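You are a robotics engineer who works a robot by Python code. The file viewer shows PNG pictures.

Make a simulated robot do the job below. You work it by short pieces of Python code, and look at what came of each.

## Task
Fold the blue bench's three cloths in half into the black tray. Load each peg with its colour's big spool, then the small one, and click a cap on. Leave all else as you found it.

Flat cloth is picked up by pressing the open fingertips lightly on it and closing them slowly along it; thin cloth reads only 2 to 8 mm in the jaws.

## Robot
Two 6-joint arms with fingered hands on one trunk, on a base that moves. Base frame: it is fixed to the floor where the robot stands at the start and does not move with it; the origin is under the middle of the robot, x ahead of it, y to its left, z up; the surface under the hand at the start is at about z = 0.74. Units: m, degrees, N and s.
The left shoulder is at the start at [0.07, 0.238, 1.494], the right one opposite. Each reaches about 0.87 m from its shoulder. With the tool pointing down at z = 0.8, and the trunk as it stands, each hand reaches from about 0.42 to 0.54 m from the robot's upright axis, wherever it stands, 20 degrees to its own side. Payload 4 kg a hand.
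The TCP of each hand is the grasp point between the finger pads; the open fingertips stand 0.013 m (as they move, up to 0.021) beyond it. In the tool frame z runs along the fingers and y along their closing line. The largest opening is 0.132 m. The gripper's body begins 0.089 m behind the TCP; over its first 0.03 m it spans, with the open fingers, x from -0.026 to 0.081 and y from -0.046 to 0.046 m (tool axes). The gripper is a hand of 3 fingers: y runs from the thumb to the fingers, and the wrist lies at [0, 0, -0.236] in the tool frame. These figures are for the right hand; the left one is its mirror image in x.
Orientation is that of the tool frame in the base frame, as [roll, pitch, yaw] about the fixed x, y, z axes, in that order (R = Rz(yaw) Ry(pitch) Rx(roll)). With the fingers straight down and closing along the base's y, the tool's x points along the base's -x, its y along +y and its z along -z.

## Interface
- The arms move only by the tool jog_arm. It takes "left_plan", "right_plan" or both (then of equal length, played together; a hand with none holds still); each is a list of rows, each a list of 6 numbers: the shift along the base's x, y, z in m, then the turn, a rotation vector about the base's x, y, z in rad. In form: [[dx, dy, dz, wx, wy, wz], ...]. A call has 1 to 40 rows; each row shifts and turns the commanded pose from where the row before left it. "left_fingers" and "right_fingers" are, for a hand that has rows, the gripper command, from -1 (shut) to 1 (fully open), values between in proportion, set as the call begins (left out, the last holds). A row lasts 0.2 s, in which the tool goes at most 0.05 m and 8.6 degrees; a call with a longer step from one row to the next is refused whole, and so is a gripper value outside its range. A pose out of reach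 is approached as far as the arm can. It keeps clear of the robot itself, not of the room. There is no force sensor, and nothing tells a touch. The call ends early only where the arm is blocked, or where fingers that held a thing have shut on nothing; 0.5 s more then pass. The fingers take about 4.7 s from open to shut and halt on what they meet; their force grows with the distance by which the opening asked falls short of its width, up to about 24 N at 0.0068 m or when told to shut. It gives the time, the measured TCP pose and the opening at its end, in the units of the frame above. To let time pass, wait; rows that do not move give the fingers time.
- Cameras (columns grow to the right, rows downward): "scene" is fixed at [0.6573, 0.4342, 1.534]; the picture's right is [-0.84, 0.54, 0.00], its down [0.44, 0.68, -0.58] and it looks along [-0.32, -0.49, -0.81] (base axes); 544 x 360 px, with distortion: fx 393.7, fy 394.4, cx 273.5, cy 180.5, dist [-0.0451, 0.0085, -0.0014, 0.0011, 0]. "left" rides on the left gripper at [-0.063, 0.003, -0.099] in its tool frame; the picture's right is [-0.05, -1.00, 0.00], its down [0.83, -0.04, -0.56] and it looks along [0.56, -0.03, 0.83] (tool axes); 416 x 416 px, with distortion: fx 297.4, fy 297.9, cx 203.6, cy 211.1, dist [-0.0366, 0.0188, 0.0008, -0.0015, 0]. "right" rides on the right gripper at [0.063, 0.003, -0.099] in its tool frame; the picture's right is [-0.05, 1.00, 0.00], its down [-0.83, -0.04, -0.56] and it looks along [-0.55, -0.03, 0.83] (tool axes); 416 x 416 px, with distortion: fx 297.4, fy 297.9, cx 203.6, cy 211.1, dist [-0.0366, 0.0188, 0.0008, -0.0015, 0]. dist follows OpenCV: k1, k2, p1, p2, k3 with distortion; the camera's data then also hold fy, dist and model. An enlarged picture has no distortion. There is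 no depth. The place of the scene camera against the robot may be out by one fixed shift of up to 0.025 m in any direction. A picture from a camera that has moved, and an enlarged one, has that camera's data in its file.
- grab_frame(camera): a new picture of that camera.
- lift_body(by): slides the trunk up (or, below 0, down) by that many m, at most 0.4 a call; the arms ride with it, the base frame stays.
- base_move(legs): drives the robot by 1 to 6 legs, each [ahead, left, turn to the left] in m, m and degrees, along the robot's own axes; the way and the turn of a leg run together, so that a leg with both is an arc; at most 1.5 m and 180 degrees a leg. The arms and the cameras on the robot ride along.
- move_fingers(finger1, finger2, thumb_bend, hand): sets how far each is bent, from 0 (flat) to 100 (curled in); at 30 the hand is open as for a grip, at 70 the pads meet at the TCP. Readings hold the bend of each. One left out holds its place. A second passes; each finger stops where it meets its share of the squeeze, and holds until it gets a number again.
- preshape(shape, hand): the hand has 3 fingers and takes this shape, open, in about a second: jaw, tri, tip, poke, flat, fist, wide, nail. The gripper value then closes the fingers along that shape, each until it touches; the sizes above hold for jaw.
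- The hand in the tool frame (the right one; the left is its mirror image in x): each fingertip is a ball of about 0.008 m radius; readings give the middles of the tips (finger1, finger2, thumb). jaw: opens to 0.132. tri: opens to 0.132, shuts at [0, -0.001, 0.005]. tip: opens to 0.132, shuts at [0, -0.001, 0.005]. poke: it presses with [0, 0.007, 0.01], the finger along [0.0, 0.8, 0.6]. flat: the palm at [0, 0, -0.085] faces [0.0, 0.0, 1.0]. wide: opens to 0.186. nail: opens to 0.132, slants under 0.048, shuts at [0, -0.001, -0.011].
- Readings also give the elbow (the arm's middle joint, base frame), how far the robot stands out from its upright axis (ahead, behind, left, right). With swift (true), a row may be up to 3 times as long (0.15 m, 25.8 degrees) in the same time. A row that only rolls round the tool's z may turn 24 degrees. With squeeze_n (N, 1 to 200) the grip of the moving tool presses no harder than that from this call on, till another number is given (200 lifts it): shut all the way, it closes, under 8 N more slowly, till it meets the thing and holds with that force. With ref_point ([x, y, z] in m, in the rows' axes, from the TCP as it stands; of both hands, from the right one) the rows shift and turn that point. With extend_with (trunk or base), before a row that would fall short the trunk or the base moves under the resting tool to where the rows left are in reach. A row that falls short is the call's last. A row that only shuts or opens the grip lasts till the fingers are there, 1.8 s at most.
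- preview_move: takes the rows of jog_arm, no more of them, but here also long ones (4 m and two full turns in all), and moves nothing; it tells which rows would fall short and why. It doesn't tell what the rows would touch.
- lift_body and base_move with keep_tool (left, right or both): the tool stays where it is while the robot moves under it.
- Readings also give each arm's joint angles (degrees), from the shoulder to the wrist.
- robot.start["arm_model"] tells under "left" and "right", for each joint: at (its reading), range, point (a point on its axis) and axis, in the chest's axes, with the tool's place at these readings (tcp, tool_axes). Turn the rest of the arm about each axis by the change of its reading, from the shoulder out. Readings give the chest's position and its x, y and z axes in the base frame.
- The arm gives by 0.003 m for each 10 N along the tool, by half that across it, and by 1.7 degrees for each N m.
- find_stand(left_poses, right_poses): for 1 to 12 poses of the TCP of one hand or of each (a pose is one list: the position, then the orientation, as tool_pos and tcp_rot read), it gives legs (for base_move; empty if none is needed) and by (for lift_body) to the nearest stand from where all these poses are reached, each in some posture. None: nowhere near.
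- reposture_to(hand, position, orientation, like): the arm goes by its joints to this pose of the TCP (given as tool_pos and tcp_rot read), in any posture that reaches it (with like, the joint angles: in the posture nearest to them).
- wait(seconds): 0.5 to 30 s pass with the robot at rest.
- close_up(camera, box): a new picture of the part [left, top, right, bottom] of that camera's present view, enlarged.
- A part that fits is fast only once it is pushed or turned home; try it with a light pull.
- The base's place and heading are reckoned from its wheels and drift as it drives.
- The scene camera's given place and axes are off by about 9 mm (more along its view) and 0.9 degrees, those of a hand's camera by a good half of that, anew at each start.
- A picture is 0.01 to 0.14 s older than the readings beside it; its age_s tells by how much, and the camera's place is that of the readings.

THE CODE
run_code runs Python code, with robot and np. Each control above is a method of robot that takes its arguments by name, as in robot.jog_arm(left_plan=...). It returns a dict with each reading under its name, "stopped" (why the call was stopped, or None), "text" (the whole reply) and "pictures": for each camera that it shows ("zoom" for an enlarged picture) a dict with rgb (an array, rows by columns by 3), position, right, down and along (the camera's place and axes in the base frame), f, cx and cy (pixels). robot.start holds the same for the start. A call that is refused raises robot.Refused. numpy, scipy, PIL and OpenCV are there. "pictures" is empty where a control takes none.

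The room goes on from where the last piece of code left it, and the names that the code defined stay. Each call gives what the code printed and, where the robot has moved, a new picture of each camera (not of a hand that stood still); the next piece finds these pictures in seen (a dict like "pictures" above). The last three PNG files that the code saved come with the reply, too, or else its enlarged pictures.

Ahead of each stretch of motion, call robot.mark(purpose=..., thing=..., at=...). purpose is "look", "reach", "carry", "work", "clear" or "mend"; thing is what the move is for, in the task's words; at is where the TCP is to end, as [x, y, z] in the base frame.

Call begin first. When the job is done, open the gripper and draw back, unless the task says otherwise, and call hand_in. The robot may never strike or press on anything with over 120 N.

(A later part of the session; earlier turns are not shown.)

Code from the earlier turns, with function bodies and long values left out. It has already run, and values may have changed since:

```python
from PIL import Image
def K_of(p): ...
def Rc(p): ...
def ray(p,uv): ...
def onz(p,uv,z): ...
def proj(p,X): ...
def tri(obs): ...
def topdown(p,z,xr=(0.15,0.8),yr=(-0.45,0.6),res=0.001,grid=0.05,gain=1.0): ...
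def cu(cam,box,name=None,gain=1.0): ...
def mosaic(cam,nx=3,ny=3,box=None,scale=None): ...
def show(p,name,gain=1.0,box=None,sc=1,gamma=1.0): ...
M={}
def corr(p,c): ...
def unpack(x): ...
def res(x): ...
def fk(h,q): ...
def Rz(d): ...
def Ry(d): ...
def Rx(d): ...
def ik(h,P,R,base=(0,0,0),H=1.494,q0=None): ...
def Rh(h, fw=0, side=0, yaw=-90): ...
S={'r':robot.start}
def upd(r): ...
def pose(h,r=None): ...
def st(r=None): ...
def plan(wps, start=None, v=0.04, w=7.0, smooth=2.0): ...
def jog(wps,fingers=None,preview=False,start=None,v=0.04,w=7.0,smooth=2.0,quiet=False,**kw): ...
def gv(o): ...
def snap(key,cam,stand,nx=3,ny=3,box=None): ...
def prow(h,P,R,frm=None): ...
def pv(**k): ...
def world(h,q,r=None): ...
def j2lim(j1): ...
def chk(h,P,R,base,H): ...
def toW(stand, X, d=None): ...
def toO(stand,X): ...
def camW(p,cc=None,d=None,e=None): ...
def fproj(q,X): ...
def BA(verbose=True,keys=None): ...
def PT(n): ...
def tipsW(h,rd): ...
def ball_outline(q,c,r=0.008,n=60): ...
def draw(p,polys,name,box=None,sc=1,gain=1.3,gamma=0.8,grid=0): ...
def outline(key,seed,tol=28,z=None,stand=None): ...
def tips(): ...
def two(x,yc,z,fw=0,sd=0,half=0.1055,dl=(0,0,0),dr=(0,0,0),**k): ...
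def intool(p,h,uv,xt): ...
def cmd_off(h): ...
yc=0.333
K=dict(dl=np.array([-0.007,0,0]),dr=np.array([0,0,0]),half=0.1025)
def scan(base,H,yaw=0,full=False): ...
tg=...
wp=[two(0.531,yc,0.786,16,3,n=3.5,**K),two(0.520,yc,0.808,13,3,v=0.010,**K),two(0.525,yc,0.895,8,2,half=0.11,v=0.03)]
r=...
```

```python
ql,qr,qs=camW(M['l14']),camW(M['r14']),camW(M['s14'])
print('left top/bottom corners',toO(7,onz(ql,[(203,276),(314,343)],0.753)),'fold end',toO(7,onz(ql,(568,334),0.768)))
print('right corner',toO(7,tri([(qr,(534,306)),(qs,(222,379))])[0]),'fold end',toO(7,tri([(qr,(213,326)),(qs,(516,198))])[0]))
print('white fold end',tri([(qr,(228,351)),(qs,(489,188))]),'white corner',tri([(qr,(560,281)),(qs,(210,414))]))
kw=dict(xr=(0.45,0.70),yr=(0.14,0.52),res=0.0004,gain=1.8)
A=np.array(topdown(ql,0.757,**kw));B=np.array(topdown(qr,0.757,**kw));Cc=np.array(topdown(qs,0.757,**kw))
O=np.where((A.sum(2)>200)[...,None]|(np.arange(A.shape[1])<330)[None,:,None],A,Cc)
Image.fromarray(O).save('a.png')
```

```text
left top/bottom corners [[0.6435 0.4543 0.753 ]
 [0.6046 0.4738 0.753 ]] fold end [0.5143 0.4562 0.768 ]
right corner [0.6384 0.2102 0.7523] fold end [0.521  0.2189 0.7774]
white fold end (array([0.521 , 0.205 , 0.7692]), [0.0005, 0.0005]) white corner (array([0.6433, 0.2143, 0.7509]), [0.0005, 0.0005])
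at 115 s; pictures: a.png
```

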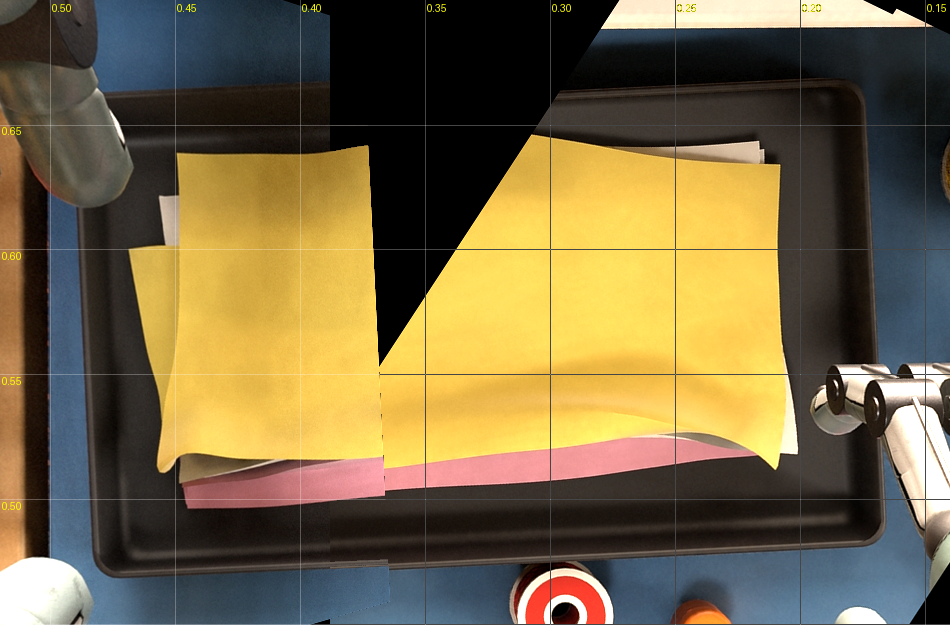

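```python
show(snap('l15','left',7,2,2,box=[170,40,290,160]),'a',1.9,sc=1.5)
show(snap('l16','left',7,2,2,box=[65,60,195,160]),'b',2.2,sc=1.3)
```

```text
at 115 s; pictures: a.png, b.png
```

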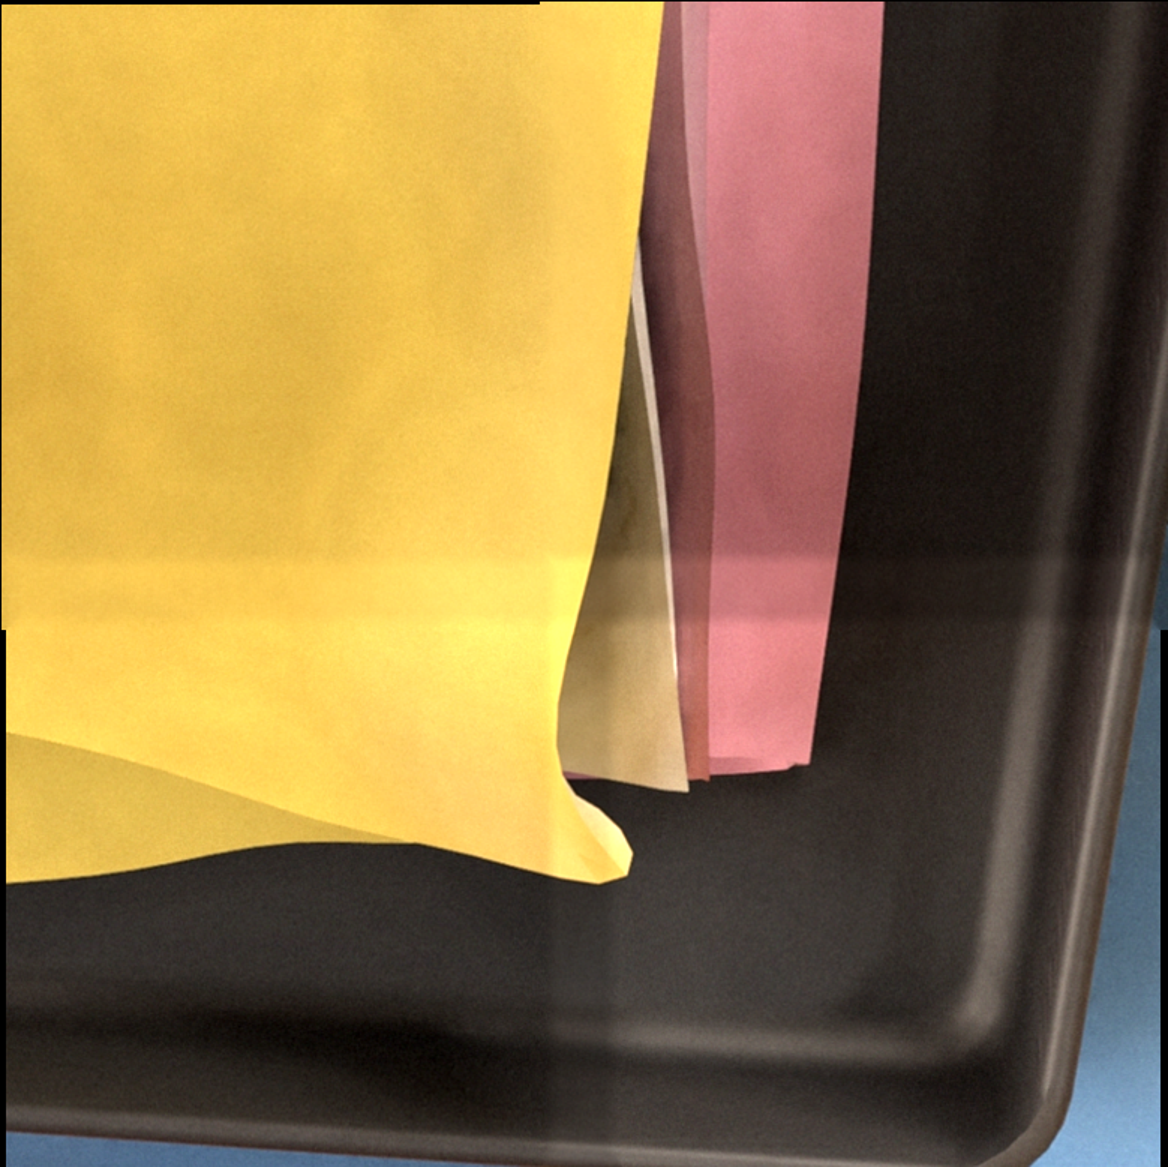

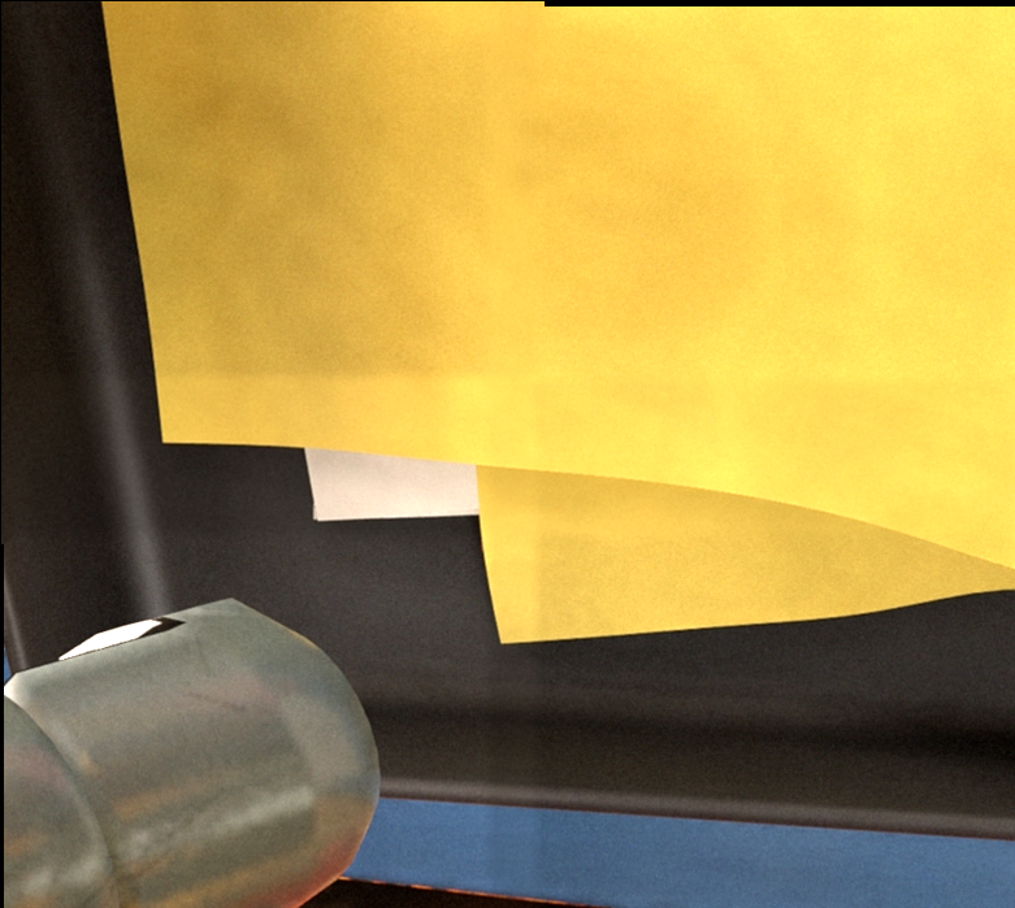

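```python
robot.mark(purpose='mend',thing='yellow cloth',at=[0.513,0.447,0.78])
wp=[{'left':((0.514,0.446,0.822),Rh('left',11,1)),'v':0.018}]
r=jog(wp,fingers={'left':gv(0.032)});tips()
show(snap('l17','left',7,2,2,box=[100,30,320,250]),'a',1.9,sc=1.4)
```

```text
t 116.3 stopped None base [-0.1461, 0.3394, 0.3] chest [-0.1407, 0.3409, 1.2488]
  left [0.5139, 0.4453, 0.8217] [169.5, 0.9, 89.7] open 0.0311 q [42.1, -14.6, 0.0, 55.6, -11.4, -87.7, 7.8]
  right [0.5252, 0.2226, 0.8955] [171.9, -2.2, 90.4] open 0.0605 q [48.8, -12.2, 0.0, 58.3, -7.2, -99.0, 6.9]
   7 rows; left err mm [-0.1 -0.7 -0.3] deg [ 0.08  0.5  -0.12]
   left tips [[-0.0117, 0.0237, 0.0054], [0.012, 0.024, 0.0045], [0.0002, -0.0253, 0.0041]] bend [61.0, 61.0, 61.0] z [0.8209 0.8215 0.8131]
   right tips [[0.0122, 0.0378, 0.0054], [-0.0117, 0.0381, 0.0051], [-0.0004, -0.0397, 0.0042]] bend [52.0, 52.0, 51.0] z [0.8959 0.8954 0.8857]
at 116 s; pictures: scene, left, a.png
```

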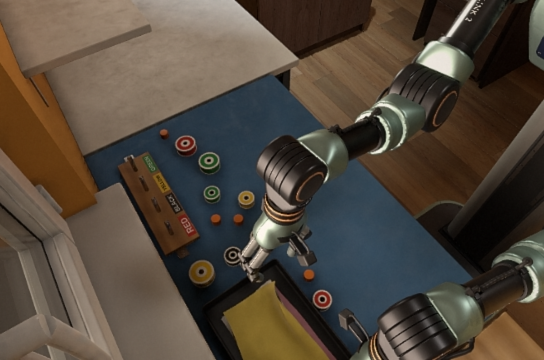

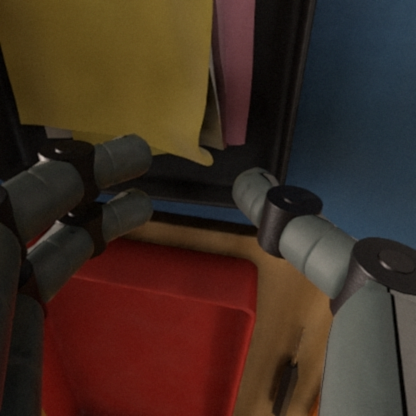

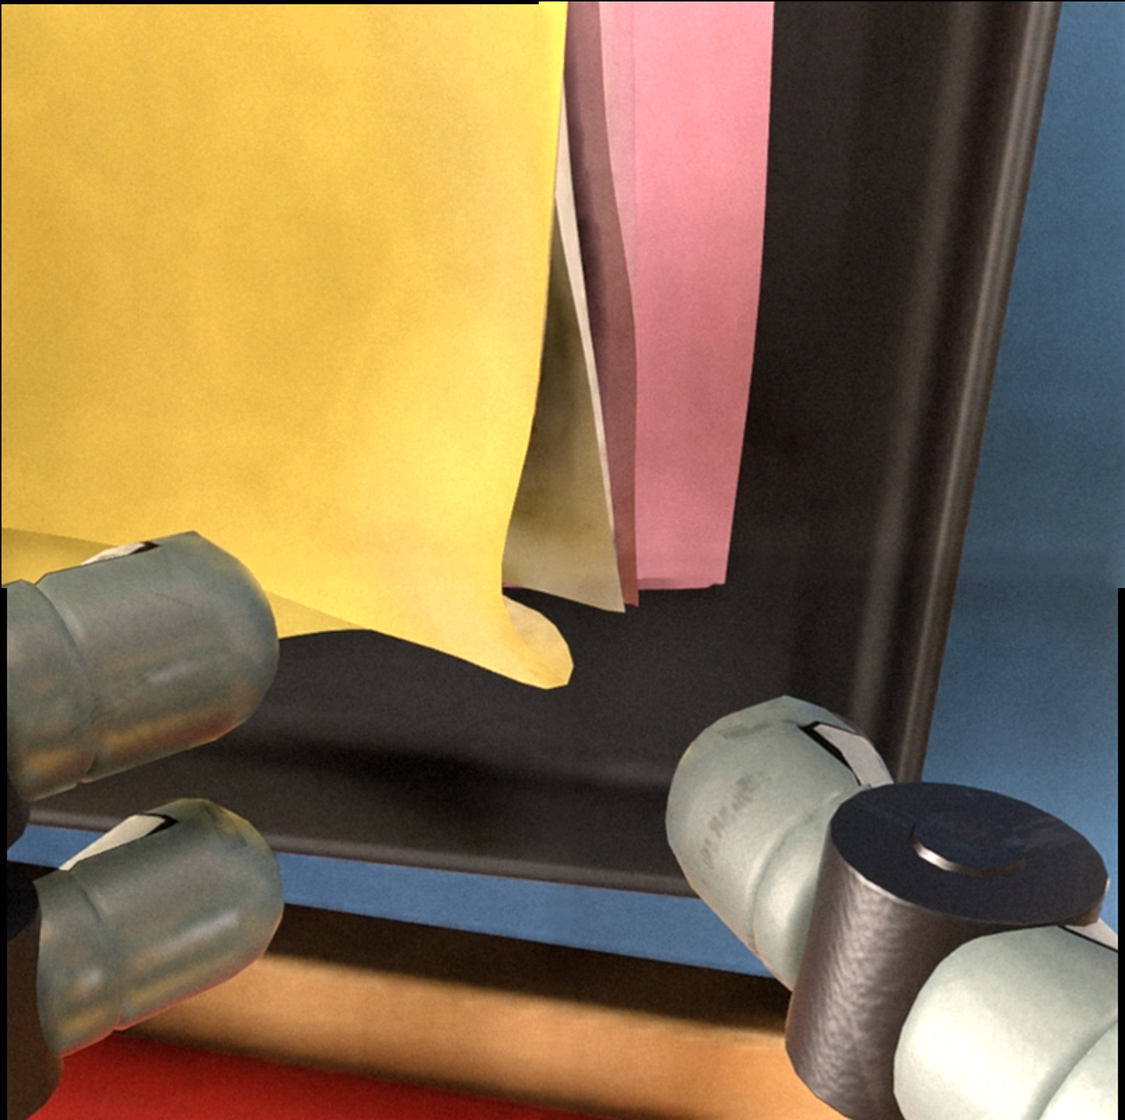

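```python
qa,qb=camW(M['l15']),camW(M['l17'])
f=lambda a,b:(lambda X:(toO(7,X[0]),X[1]))(tri([(qa,np.array(a)/1.5),(qb,np.array(b)/1.4)]))
print('ear tip',f((599,883),(548,689)),f((627,876),(567,685)),f((633,852),(573,665)))
print('notch',f((558,750),(501,585)))
print('white end',f((688,792),(625,611)),'pink pleat',f((709,781),(638,606)),'pink fold',f((810,765),(725,584)))
```

```text
ear tip (array([0.5157, 0.4551, 0.7749]), [0.0001, 0.0001]) (array([0.5135, 0.4539, 0.7758]), [0.0, 0.0]) (array([0.5133, 0.4525, 0.7736]), [0.0, 0.0])
notch (array([0.5205, 0.4434, 0.7783]), [0.0006, 0.0006])
white end (array([0.5095, 0.4503, 0.7614]), [0.0, 0.0]) pink pleat (array([0.5078, 0.4486, 0.764 ]), [0.0, 0.0]) pink fold (array([0.4989, 0.45  , 0.7488]), [0.0, 0.0])
at 116 s; pictures: none, as the robot has not moved
```

```python
r=jog([{'left':((0.519,0.452,0.795),Rh('left',18,0)),'v':0.012,'w':4},{'left':((0.519,0.452,0.781),Rh('left',18,0)),'v':0.007}],fingers={'left':gv(0.024)},smooth=1.5);tips()
show(mosaic('left',1,1,box=[120,110,290,280]),'b',2.2,sc=2)
r=upd(robot.jog_arm(left_plan=[[0,0,0.00001,0,0,0]]*5,left_fingers=-1));st();tips()
show(mosaic('left',2,2,box=[90,80,310,300]),'a',2.2,sc=1.3)
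```

```text
t 118.5 stopped None base [-0.1461, 0.3394, 0.3] chest [-0.1408, 0.3409, 1.2488]
  left [0.5188, 0.4521, 0.7816] [161.9, 0.2, 90.0] open 0.0245 q [35.4, -14.5, 0.0, 58.2, -14.0, -76.3, 7.6]
  right [0.5253, 0.2226, 0.8955] [171.9, -2.2, 90.4] open 0.0605 q [48.8, -12.2, 0.0, 58.2, -7.2, -99.0, 6.9]
   6 rows; left err mm [-0.2  0.1  0.6] deg [-0.2 -0.1  0. ]
   left tips [[-0.0118, 0.02, 0.0055], [0.0117, 0.0205, 0.005], [0.0001, -0.0206, 0.0042]] bend [63.0, 63.0, 63.0] z [0.7826 0.7832 0.7712]
   right tips [[0.0122, 0.0378, 0.0054], [-0.0117, 0.0381, 0.0051], [-0.0004, -0.0397, 0.0042]] bend [52.0, 52.0, 51.0] z [0.8959 0.8954 0.8857]
t 121.3 stopped None base [-0.1461, 0.3394, 0.3] chest [-0.1407, 0.3409, 1.2488]
  left [0.5186, 0.4519, 0.7814] [162.0, 0.2, 90.0] open 0.0 q [35.4, -14.5, 0.0, 58.2, -14.0, -76.3, 7.6]
  right [0.5253, 0.2225, 0.8955] [171.9, -2.2, 90.4] open 0.0605 q [48.8, -12.2, 0.0, 58.2, -7.2, -99.0, 6.9]
   left tips [[-0.0118, 0.005, 0.0057], [0.0117, -0.0022, 0.0039], [0.0002, -0.0053, 0.004]] bend [71.0, 74.0, 70.0] z [0.7776 0.777  0.776 ]
   right tips [[0.0122, 0.0378, 0.0054], [-0.0117, 0.0381, 0.0051], [-0.0004, -0.0397, 0.0042]] bend [52.0, 52.0, 51.0] z [0.8959 0.8954 0.8857]
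at 121 s; pictures: scene, left, b.png, a.png
```

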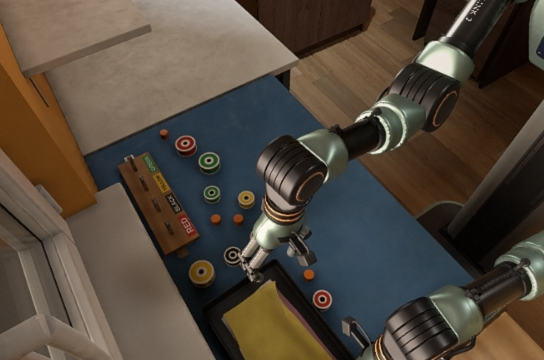

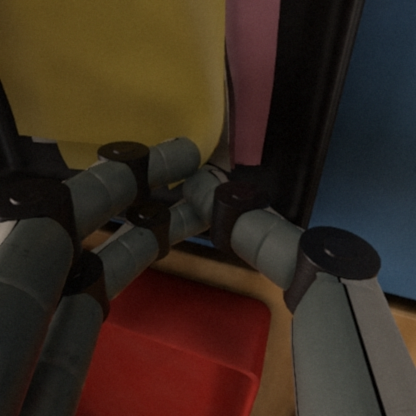

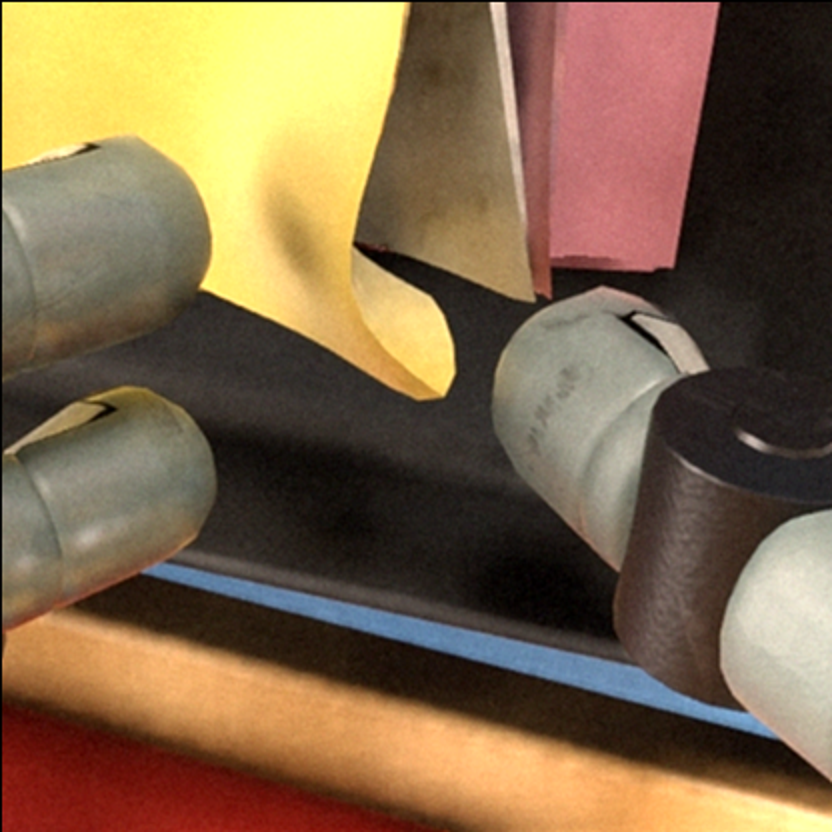

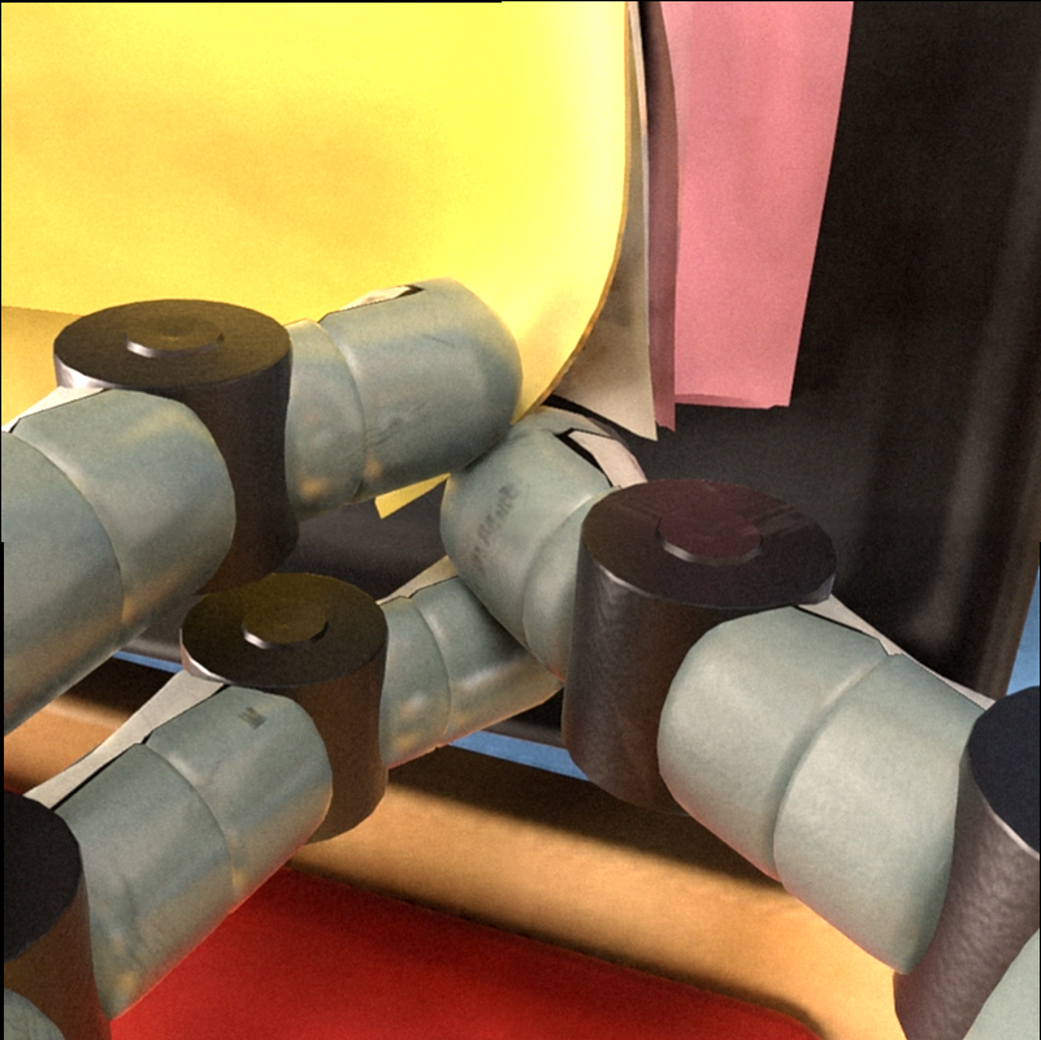

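```python
p=snap('l18','left',7,2,2,box=[0,0,300,230]);show(p,'a',2.4,sc=1.5)
topdown(camW(p),0.754,xr=(0.45,0.70),yr=(0.36,0.52),res=0.0003,gain=2.2,grid=0.01).save('b.png')
```

```text
at 121 s; pictures: a.png, b.png
```

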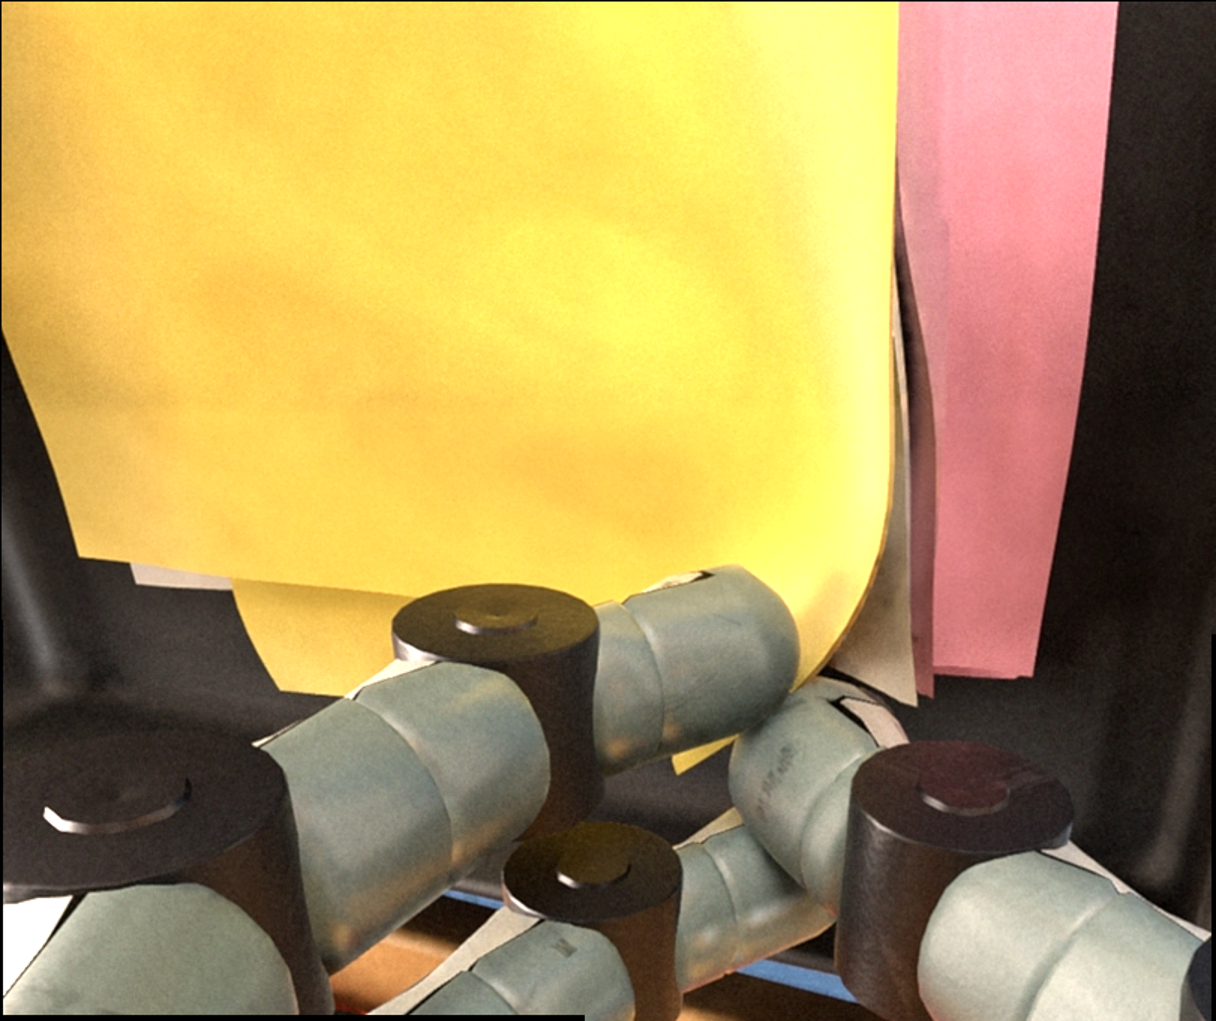

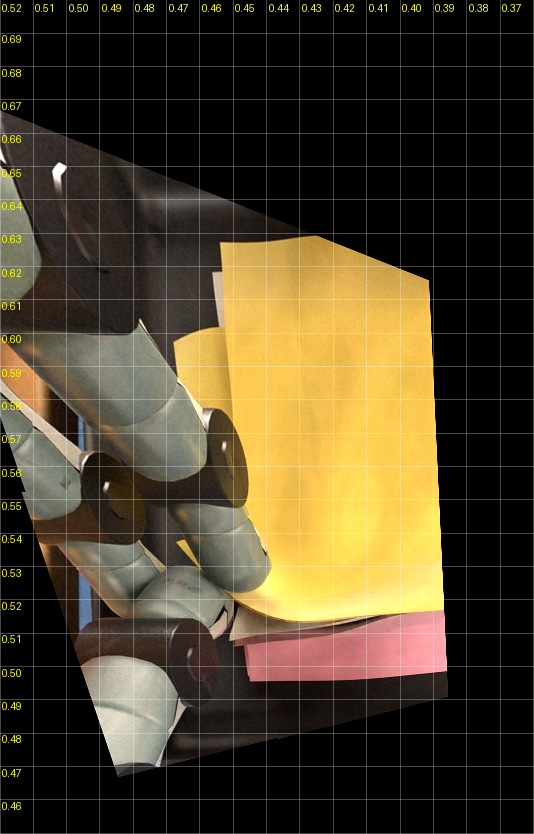

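```python
r=jog([{'left':((0.502,0.453,0.779),Rh('left',17,0)),'v':0.004}],smooth=1);tips()
p=snap('l19','left',7,2,2,box=[0,0,300,230]);show(p,'a',2.4,sc=1.5)
topdown(camW(p),0.754,xr=(0.45,0.70),yr=(0.36,0.52),res=0.0003,gain=2.2,grid=0.01).save('b.png')
```

```text
t 122.1 stopped None base [-0.1461, 0.3394, 0.3] chest [-0.1409, 0.3409, 1.2488]
  left [0.5137, 0.4524, 0.7812] [162.0, 0.2, 90.0] open 0.0 q [34.2, -14.7, 0.0, 60.1, -14.3, -76.9, 7.3]
  right [0.5252, 0.2226, 0.8956] [171.9, -2.2, 90.4] open 0.0605 q [48.8, -12.2, 0.0, 58.2, -7.1, -99.0, 6.9]
   6 rows; left err mm [11.7 -0.6  2.2] deg [-0.2 -1.   0. ]
   left tips [[-0.0118, 0.005, 0.0057], [0.0117, -0.0022, 0.0039], [0.0002, -0.0053, 0.004]] bend [71.0, 74.0, 70.0] z [0.7774 0.7768 0.7758]
   right tips [[0.0122, 0.0378, 0.0054], [-0.0117, 0.0381, 0.0051], [-0.0004, -0.0397, 0.0042]] bend [52.0, 52.0, 51.0] z [0.896  0.8955 0.8858]
at 122 s; pictures: scene, left, a.png, b.png
```

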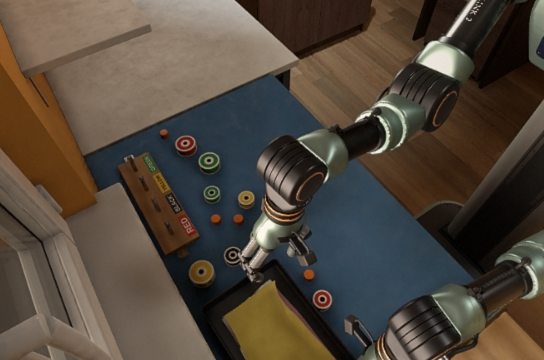

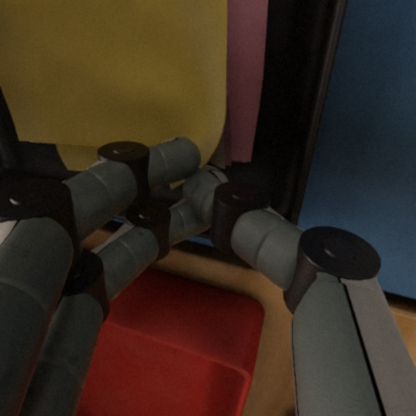

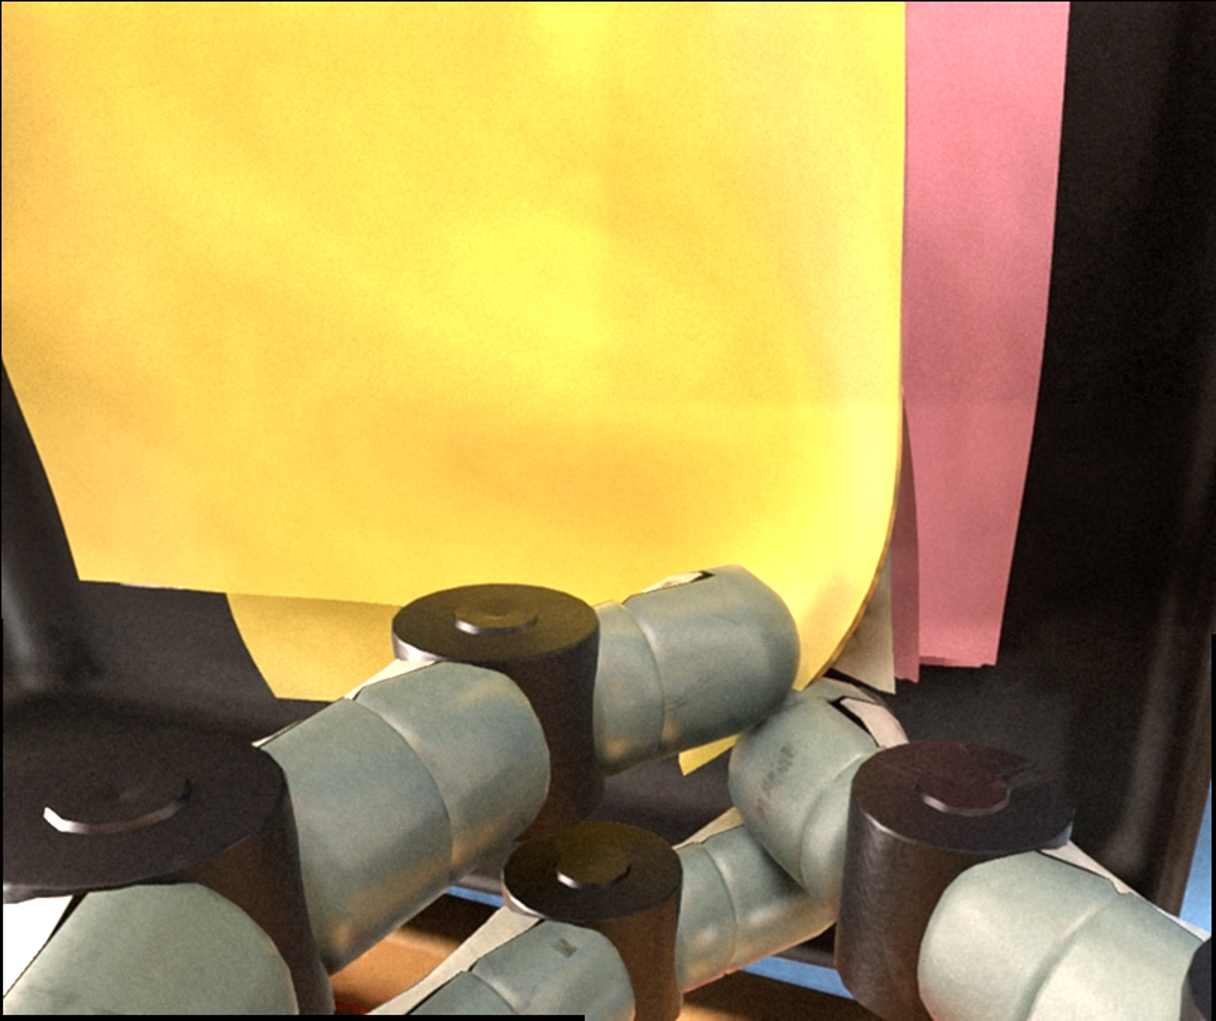

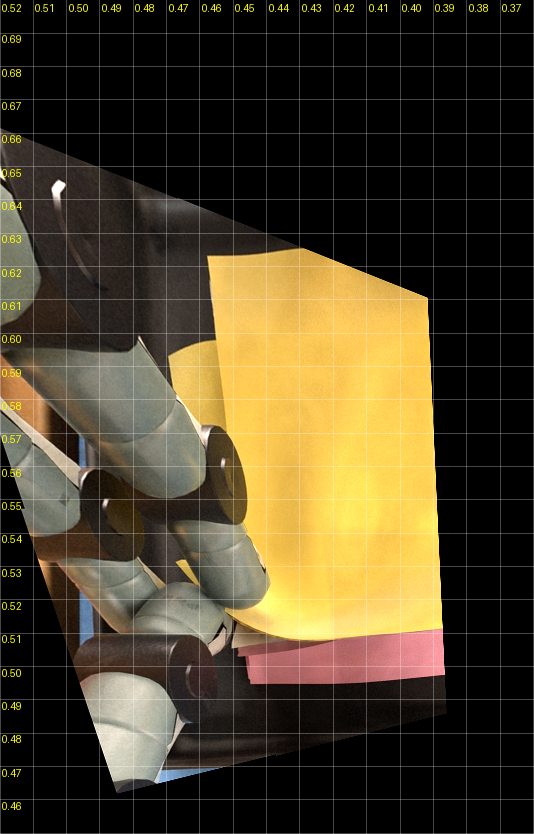

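```python
print(S['r']['text'][:400])
o=cmd_off('left').mean(0);print(o)
P,R=pose('left');CMD={'left':(P+o,R)}
wp=[{'left':((0.512,0.452,0.791),Rh('left',12,3)),'v':0.004,'w':2}]
r=jog(wp,preview=True,smooth=1,start=CMD)
if 'every row' in r['text']:
    r=jog(wp,smooth=1,start=CMD);tips()
    p=snap('l20','left',7,2,2,box=[0,0,300,230]);show(p,'a',2.4,sc=1.5)
```

```text
time_s: 122.1
left_tool_pos: [0.5137, 0.4524, 0.7812]
left_tcp_rot: [162.0, 0.2, 90.0]
left_opening: 0.0
left_shape: jaw
left_bend: [71.0, 74.0, 70.0]
left_fingertips: [[-0.0118, 0.005, 0.0057], [0.0117, -0.0022, 0.0039], [0.0002, -0.0053, 0.004]]
left_joint angles: [34.2, -14.7, 0.0, 60.1, -14.3, -76.9, 7.3]
left_elbow: [0.123, 0.498, 1.01]
left hand out of reach, approached as far as the arm can
[ 0.0002 -0.0002 -0.0007]
5 rows: every row is in reach
left fingertips at the last pose, as now bent (base frame): [[0.518, 0.44, 0.787], [0.511, 0.464, 0.786], [0.508, 0.452, 0.786]]
t 123.5 stopped None base [-0.1461, 0.3394, 0.3] chest [-0.1405, 0.341, 1.2488]
  left [0.5122, 0.4527, 0.791] [167.8, 2.6, 89.5] open 0.0 q [39.1, -12.9, 0.0, 55.3, -8.9, -82.4, 6.9]
  right [0.5254, 0.2226, 0.8954] [171.9, -2.2, 90.4] open 0.0605 q [48.8, -12.2, 0.0, 58.3, -7.2, -99.0, 6.9]
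   5 rows; left err mm [0.2 0.7 0. ] deg [ 0.33 -0.19  0.13]
   left tips [[-0.0118, 0.005, 0.0057], [0.0117, -0.0022, 0.0039], [0.0002, -0.0053, 0.004]] bend [71.0, 74.0, 70.0] z [0.787  0.7862 0.786 ]
   right tips [[0.0122, 0.0378, 0.0054], [-0.0117, 0.0381, 0.0051], [-0.0004, -0.0397, 0.0042]] bend [52.0, 52.0, 51.0] z [0.8958 0.8953 0.8856]
at 124 s; pictures: scene, left, a.png
```

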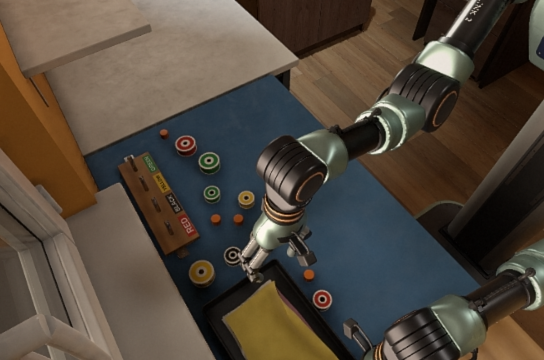

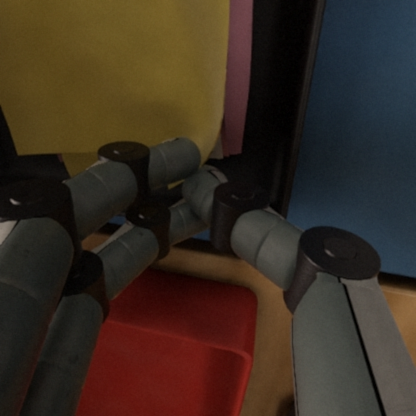

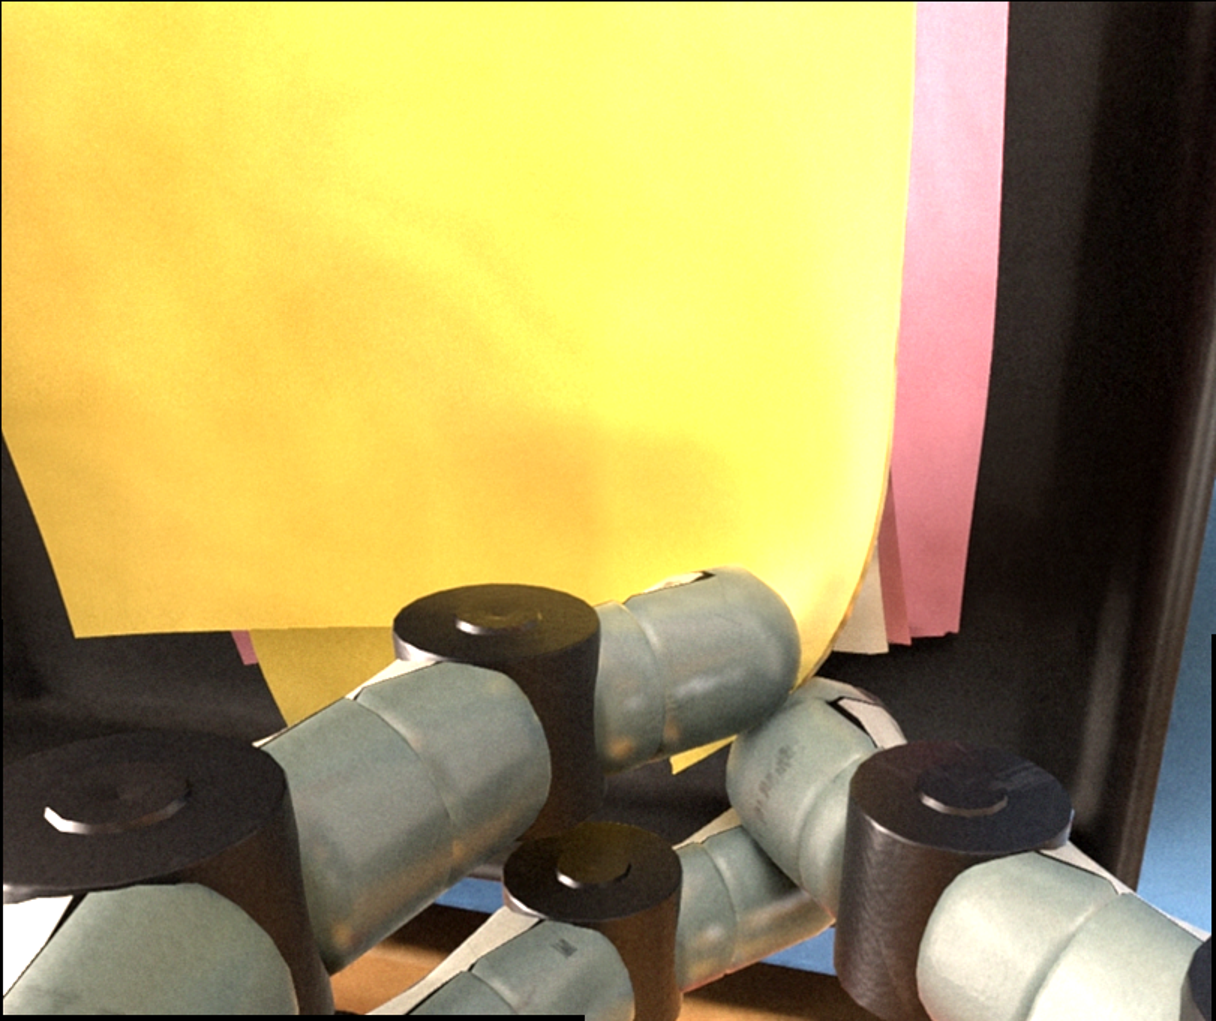

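```python
print('before',onz(camW(M['l20']),np.array([(76,637),(250,630),(287,722)])/1.5,0.753))
wp=[{'left':((0.497,0.453,0.785),Rh('left',9,4)),'v':0.004,'w':2}]
r=jog(wp,preview=True,smooth=1)
if 'every row' in r['text']:
    r=jog(wp,smooth=1);tips()
    p=snap('l21','left',7,2,2,box=[0,0,300,230]);show(p,'a',2.4,sc=1.5)
    topdown(camW(p),0.753,xr=(0.45,0.70),yr=(0.36,0.52),res=0.0003,gain=2.2,grid=0.01).save('b.png')
```

```text
before [[0.6207 0.4641 0.753 ]
 [0.5921 0.459  0.753 ]
 [0.5889 0.4723 0.753 ]]
6 rows: every row is in reach
left fingertips at the last pose, as now bent (base frame): [[0.502, 0.44, 0.781], [0.495, 0.464, 0.78], [0.492, 0.452, 0.781]]
t 125.1 stopped None base [-0.1461, 0.3394, 0.3] chest [-0.1406, 0.341, 1.2488]
  left [0.4972, 0.4527, 0.7859] [171.3, 4.0, 89.4] open 0.0 q [38.8, -12.3, 0.0, 55.5, -6.6, -85.6, 6.5]
  right [0.5253, 0.2226, 0.8955] [171.9, -2.2, 90.4] open 0.0605 q [48.8, -12.2, 0.0, 58.2, -7.2, -99.0, 6.9]
   6 rows; left err mm [ 0.2 -0.3  0.9] deg [-0.05  0.32  0.  ]
   left tips [[-0.0118, 0.005, 0.0057], [0.0117, -0.0022, 0.0039], [0.0002, -0.0053, 0.004]] bend [71.0, 74.0, 70.0] z [0.7819 0.7809 0.7811]
   right tips [[0.0122, 0.0378, 0.0054], [-0.0117, 0.0381, 0.0051], [-0.0004, -0.0397, 0.0042]] bend [52.0, 52.0, 51.0] z [0.8959 0.8954 0.8857]
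at 125 s; pictures: scene, left, a.png, b.png
```

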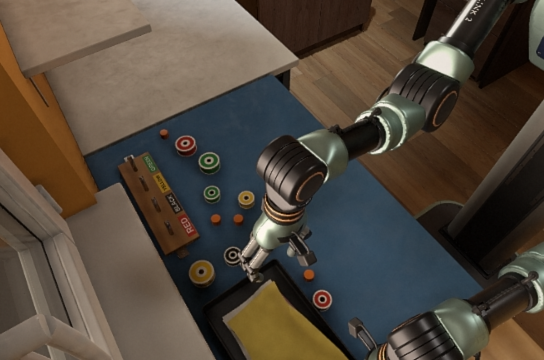

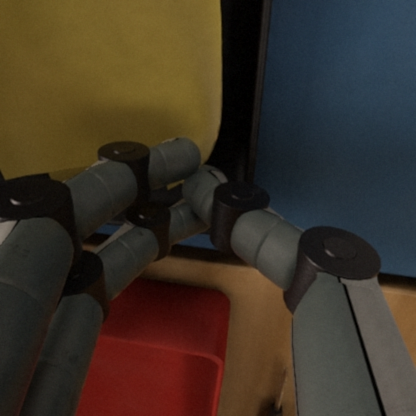

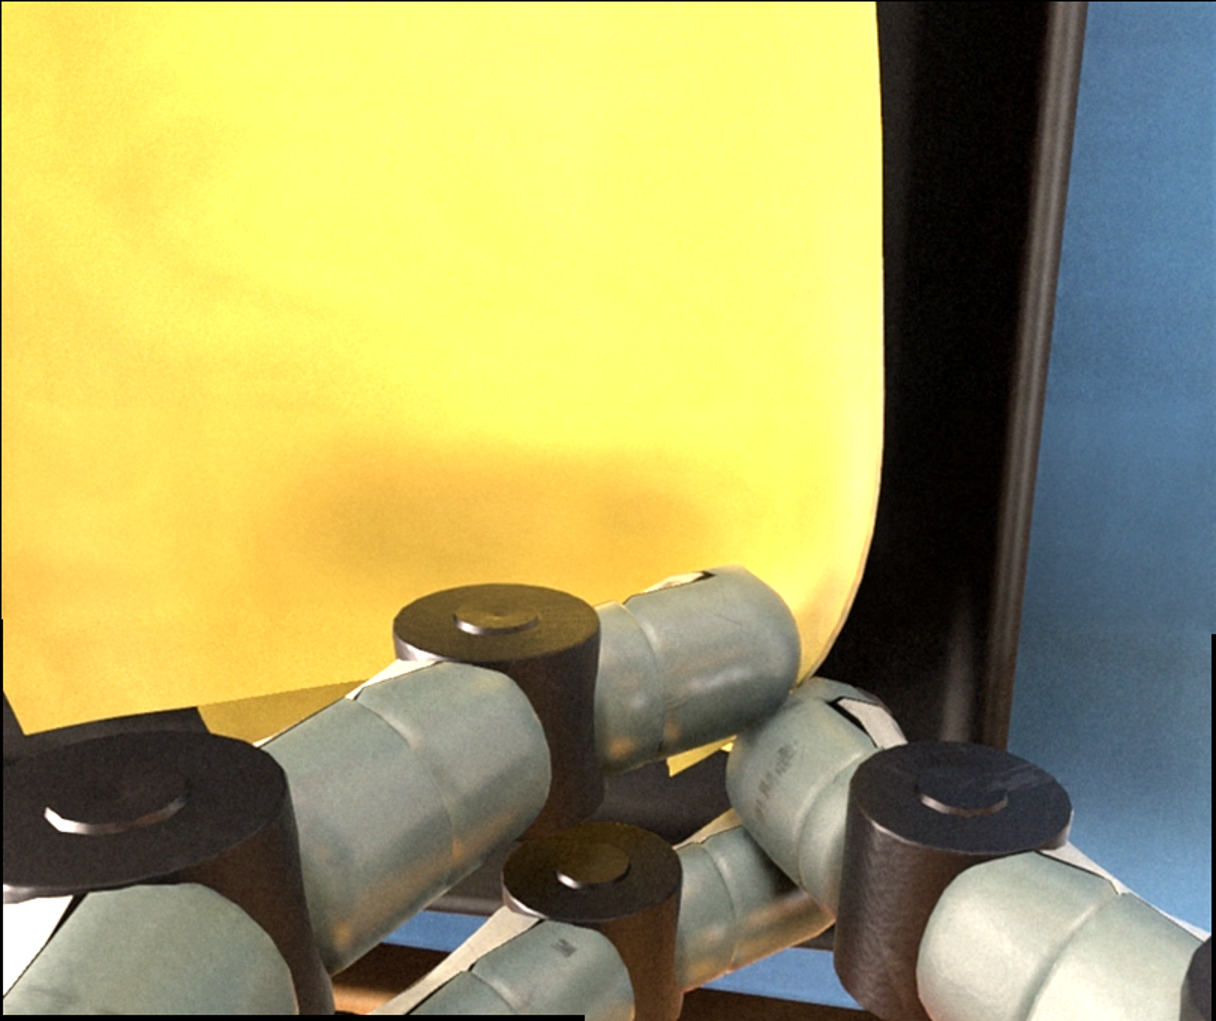

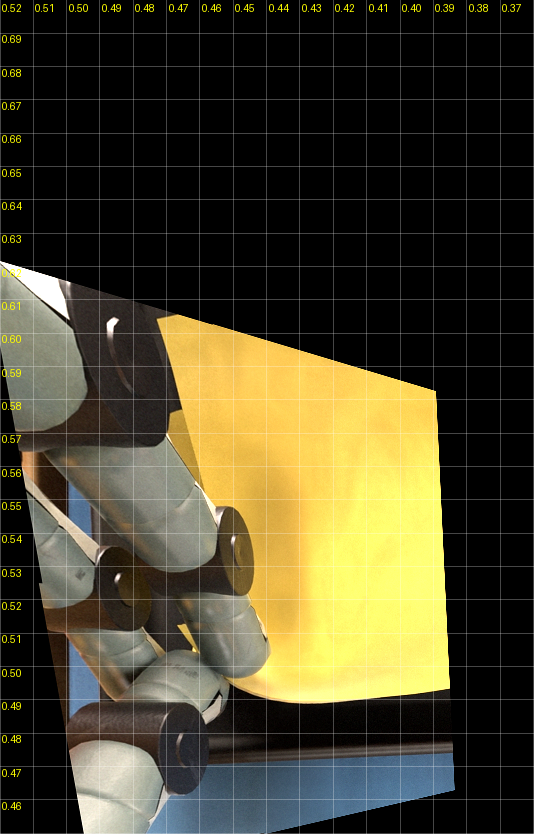

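```python
wp=[{'left':((0.507,0.450,0.769),Rh('left',11,4)),'v':0.004,'w':2}]
r=jog(wp,preview=True,smooth=1)
if 'every row' in r['text']:
    r=jog(wp,smooth=1);tips()
    p=snap('l22','left',7,2,2,box=[0,0,300,230]);show(p,'a',2.4,sc=1.5)
    topdown(camW(p),0.753,xr=(0.45,0.70),yr=(0.36,0.52),res=0.0003,gain=2.2,grid=0.01).save('b.png')
```

```text
6 rows: every row is in reach
left fingertips at the last pose, as now bent (base frame): [[0.513, 0.438, 0.764], [0.506, 0.462, 0.763], [0.503, 0.45, 0.763]]
t 126.6 stopped None base [-0.1461, 0.3394, 0.3] chest [-0.1408, 0.341, 1.2488]
  left [0.5066, 0.4499, 0.7686] [169.0, 4.2, 89.3] open 0.0 q [39.1, -12.1, 0.0, 51.5, -6.5, -79.6, 6.7]
  right [0.5252, 0.2226, 0.8955] [171.9, -2.2, 90.4] open 0.0605 q [48.8, -12.2, 0.0, 58.2, -7.2, -99.0, 6.9]
   6 rows; left err mm [-0.4 -0.1 -0.4] deg [-0.27  0.03  0.06]
   left tips [[-0.0118, 0.005, 0.0057], [0.0117, -0.0022, 0.0039], [0.0002, -0.0053, 0.004]] bend [71.0, 74.0, 70.0] z [0.7648 0.7635 0.7637]
   right tips [[0.0122, 0.0378, 0.0054], [-0.0117, 0.0381, 0.0051], [-0.0004, -0.0397, 0.0042]] bend [52.0, 52.0, 51.0] z [0.8959 0.8954 0.8857]
at 127 s; pictures: scene, left, a.png, b.png
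```

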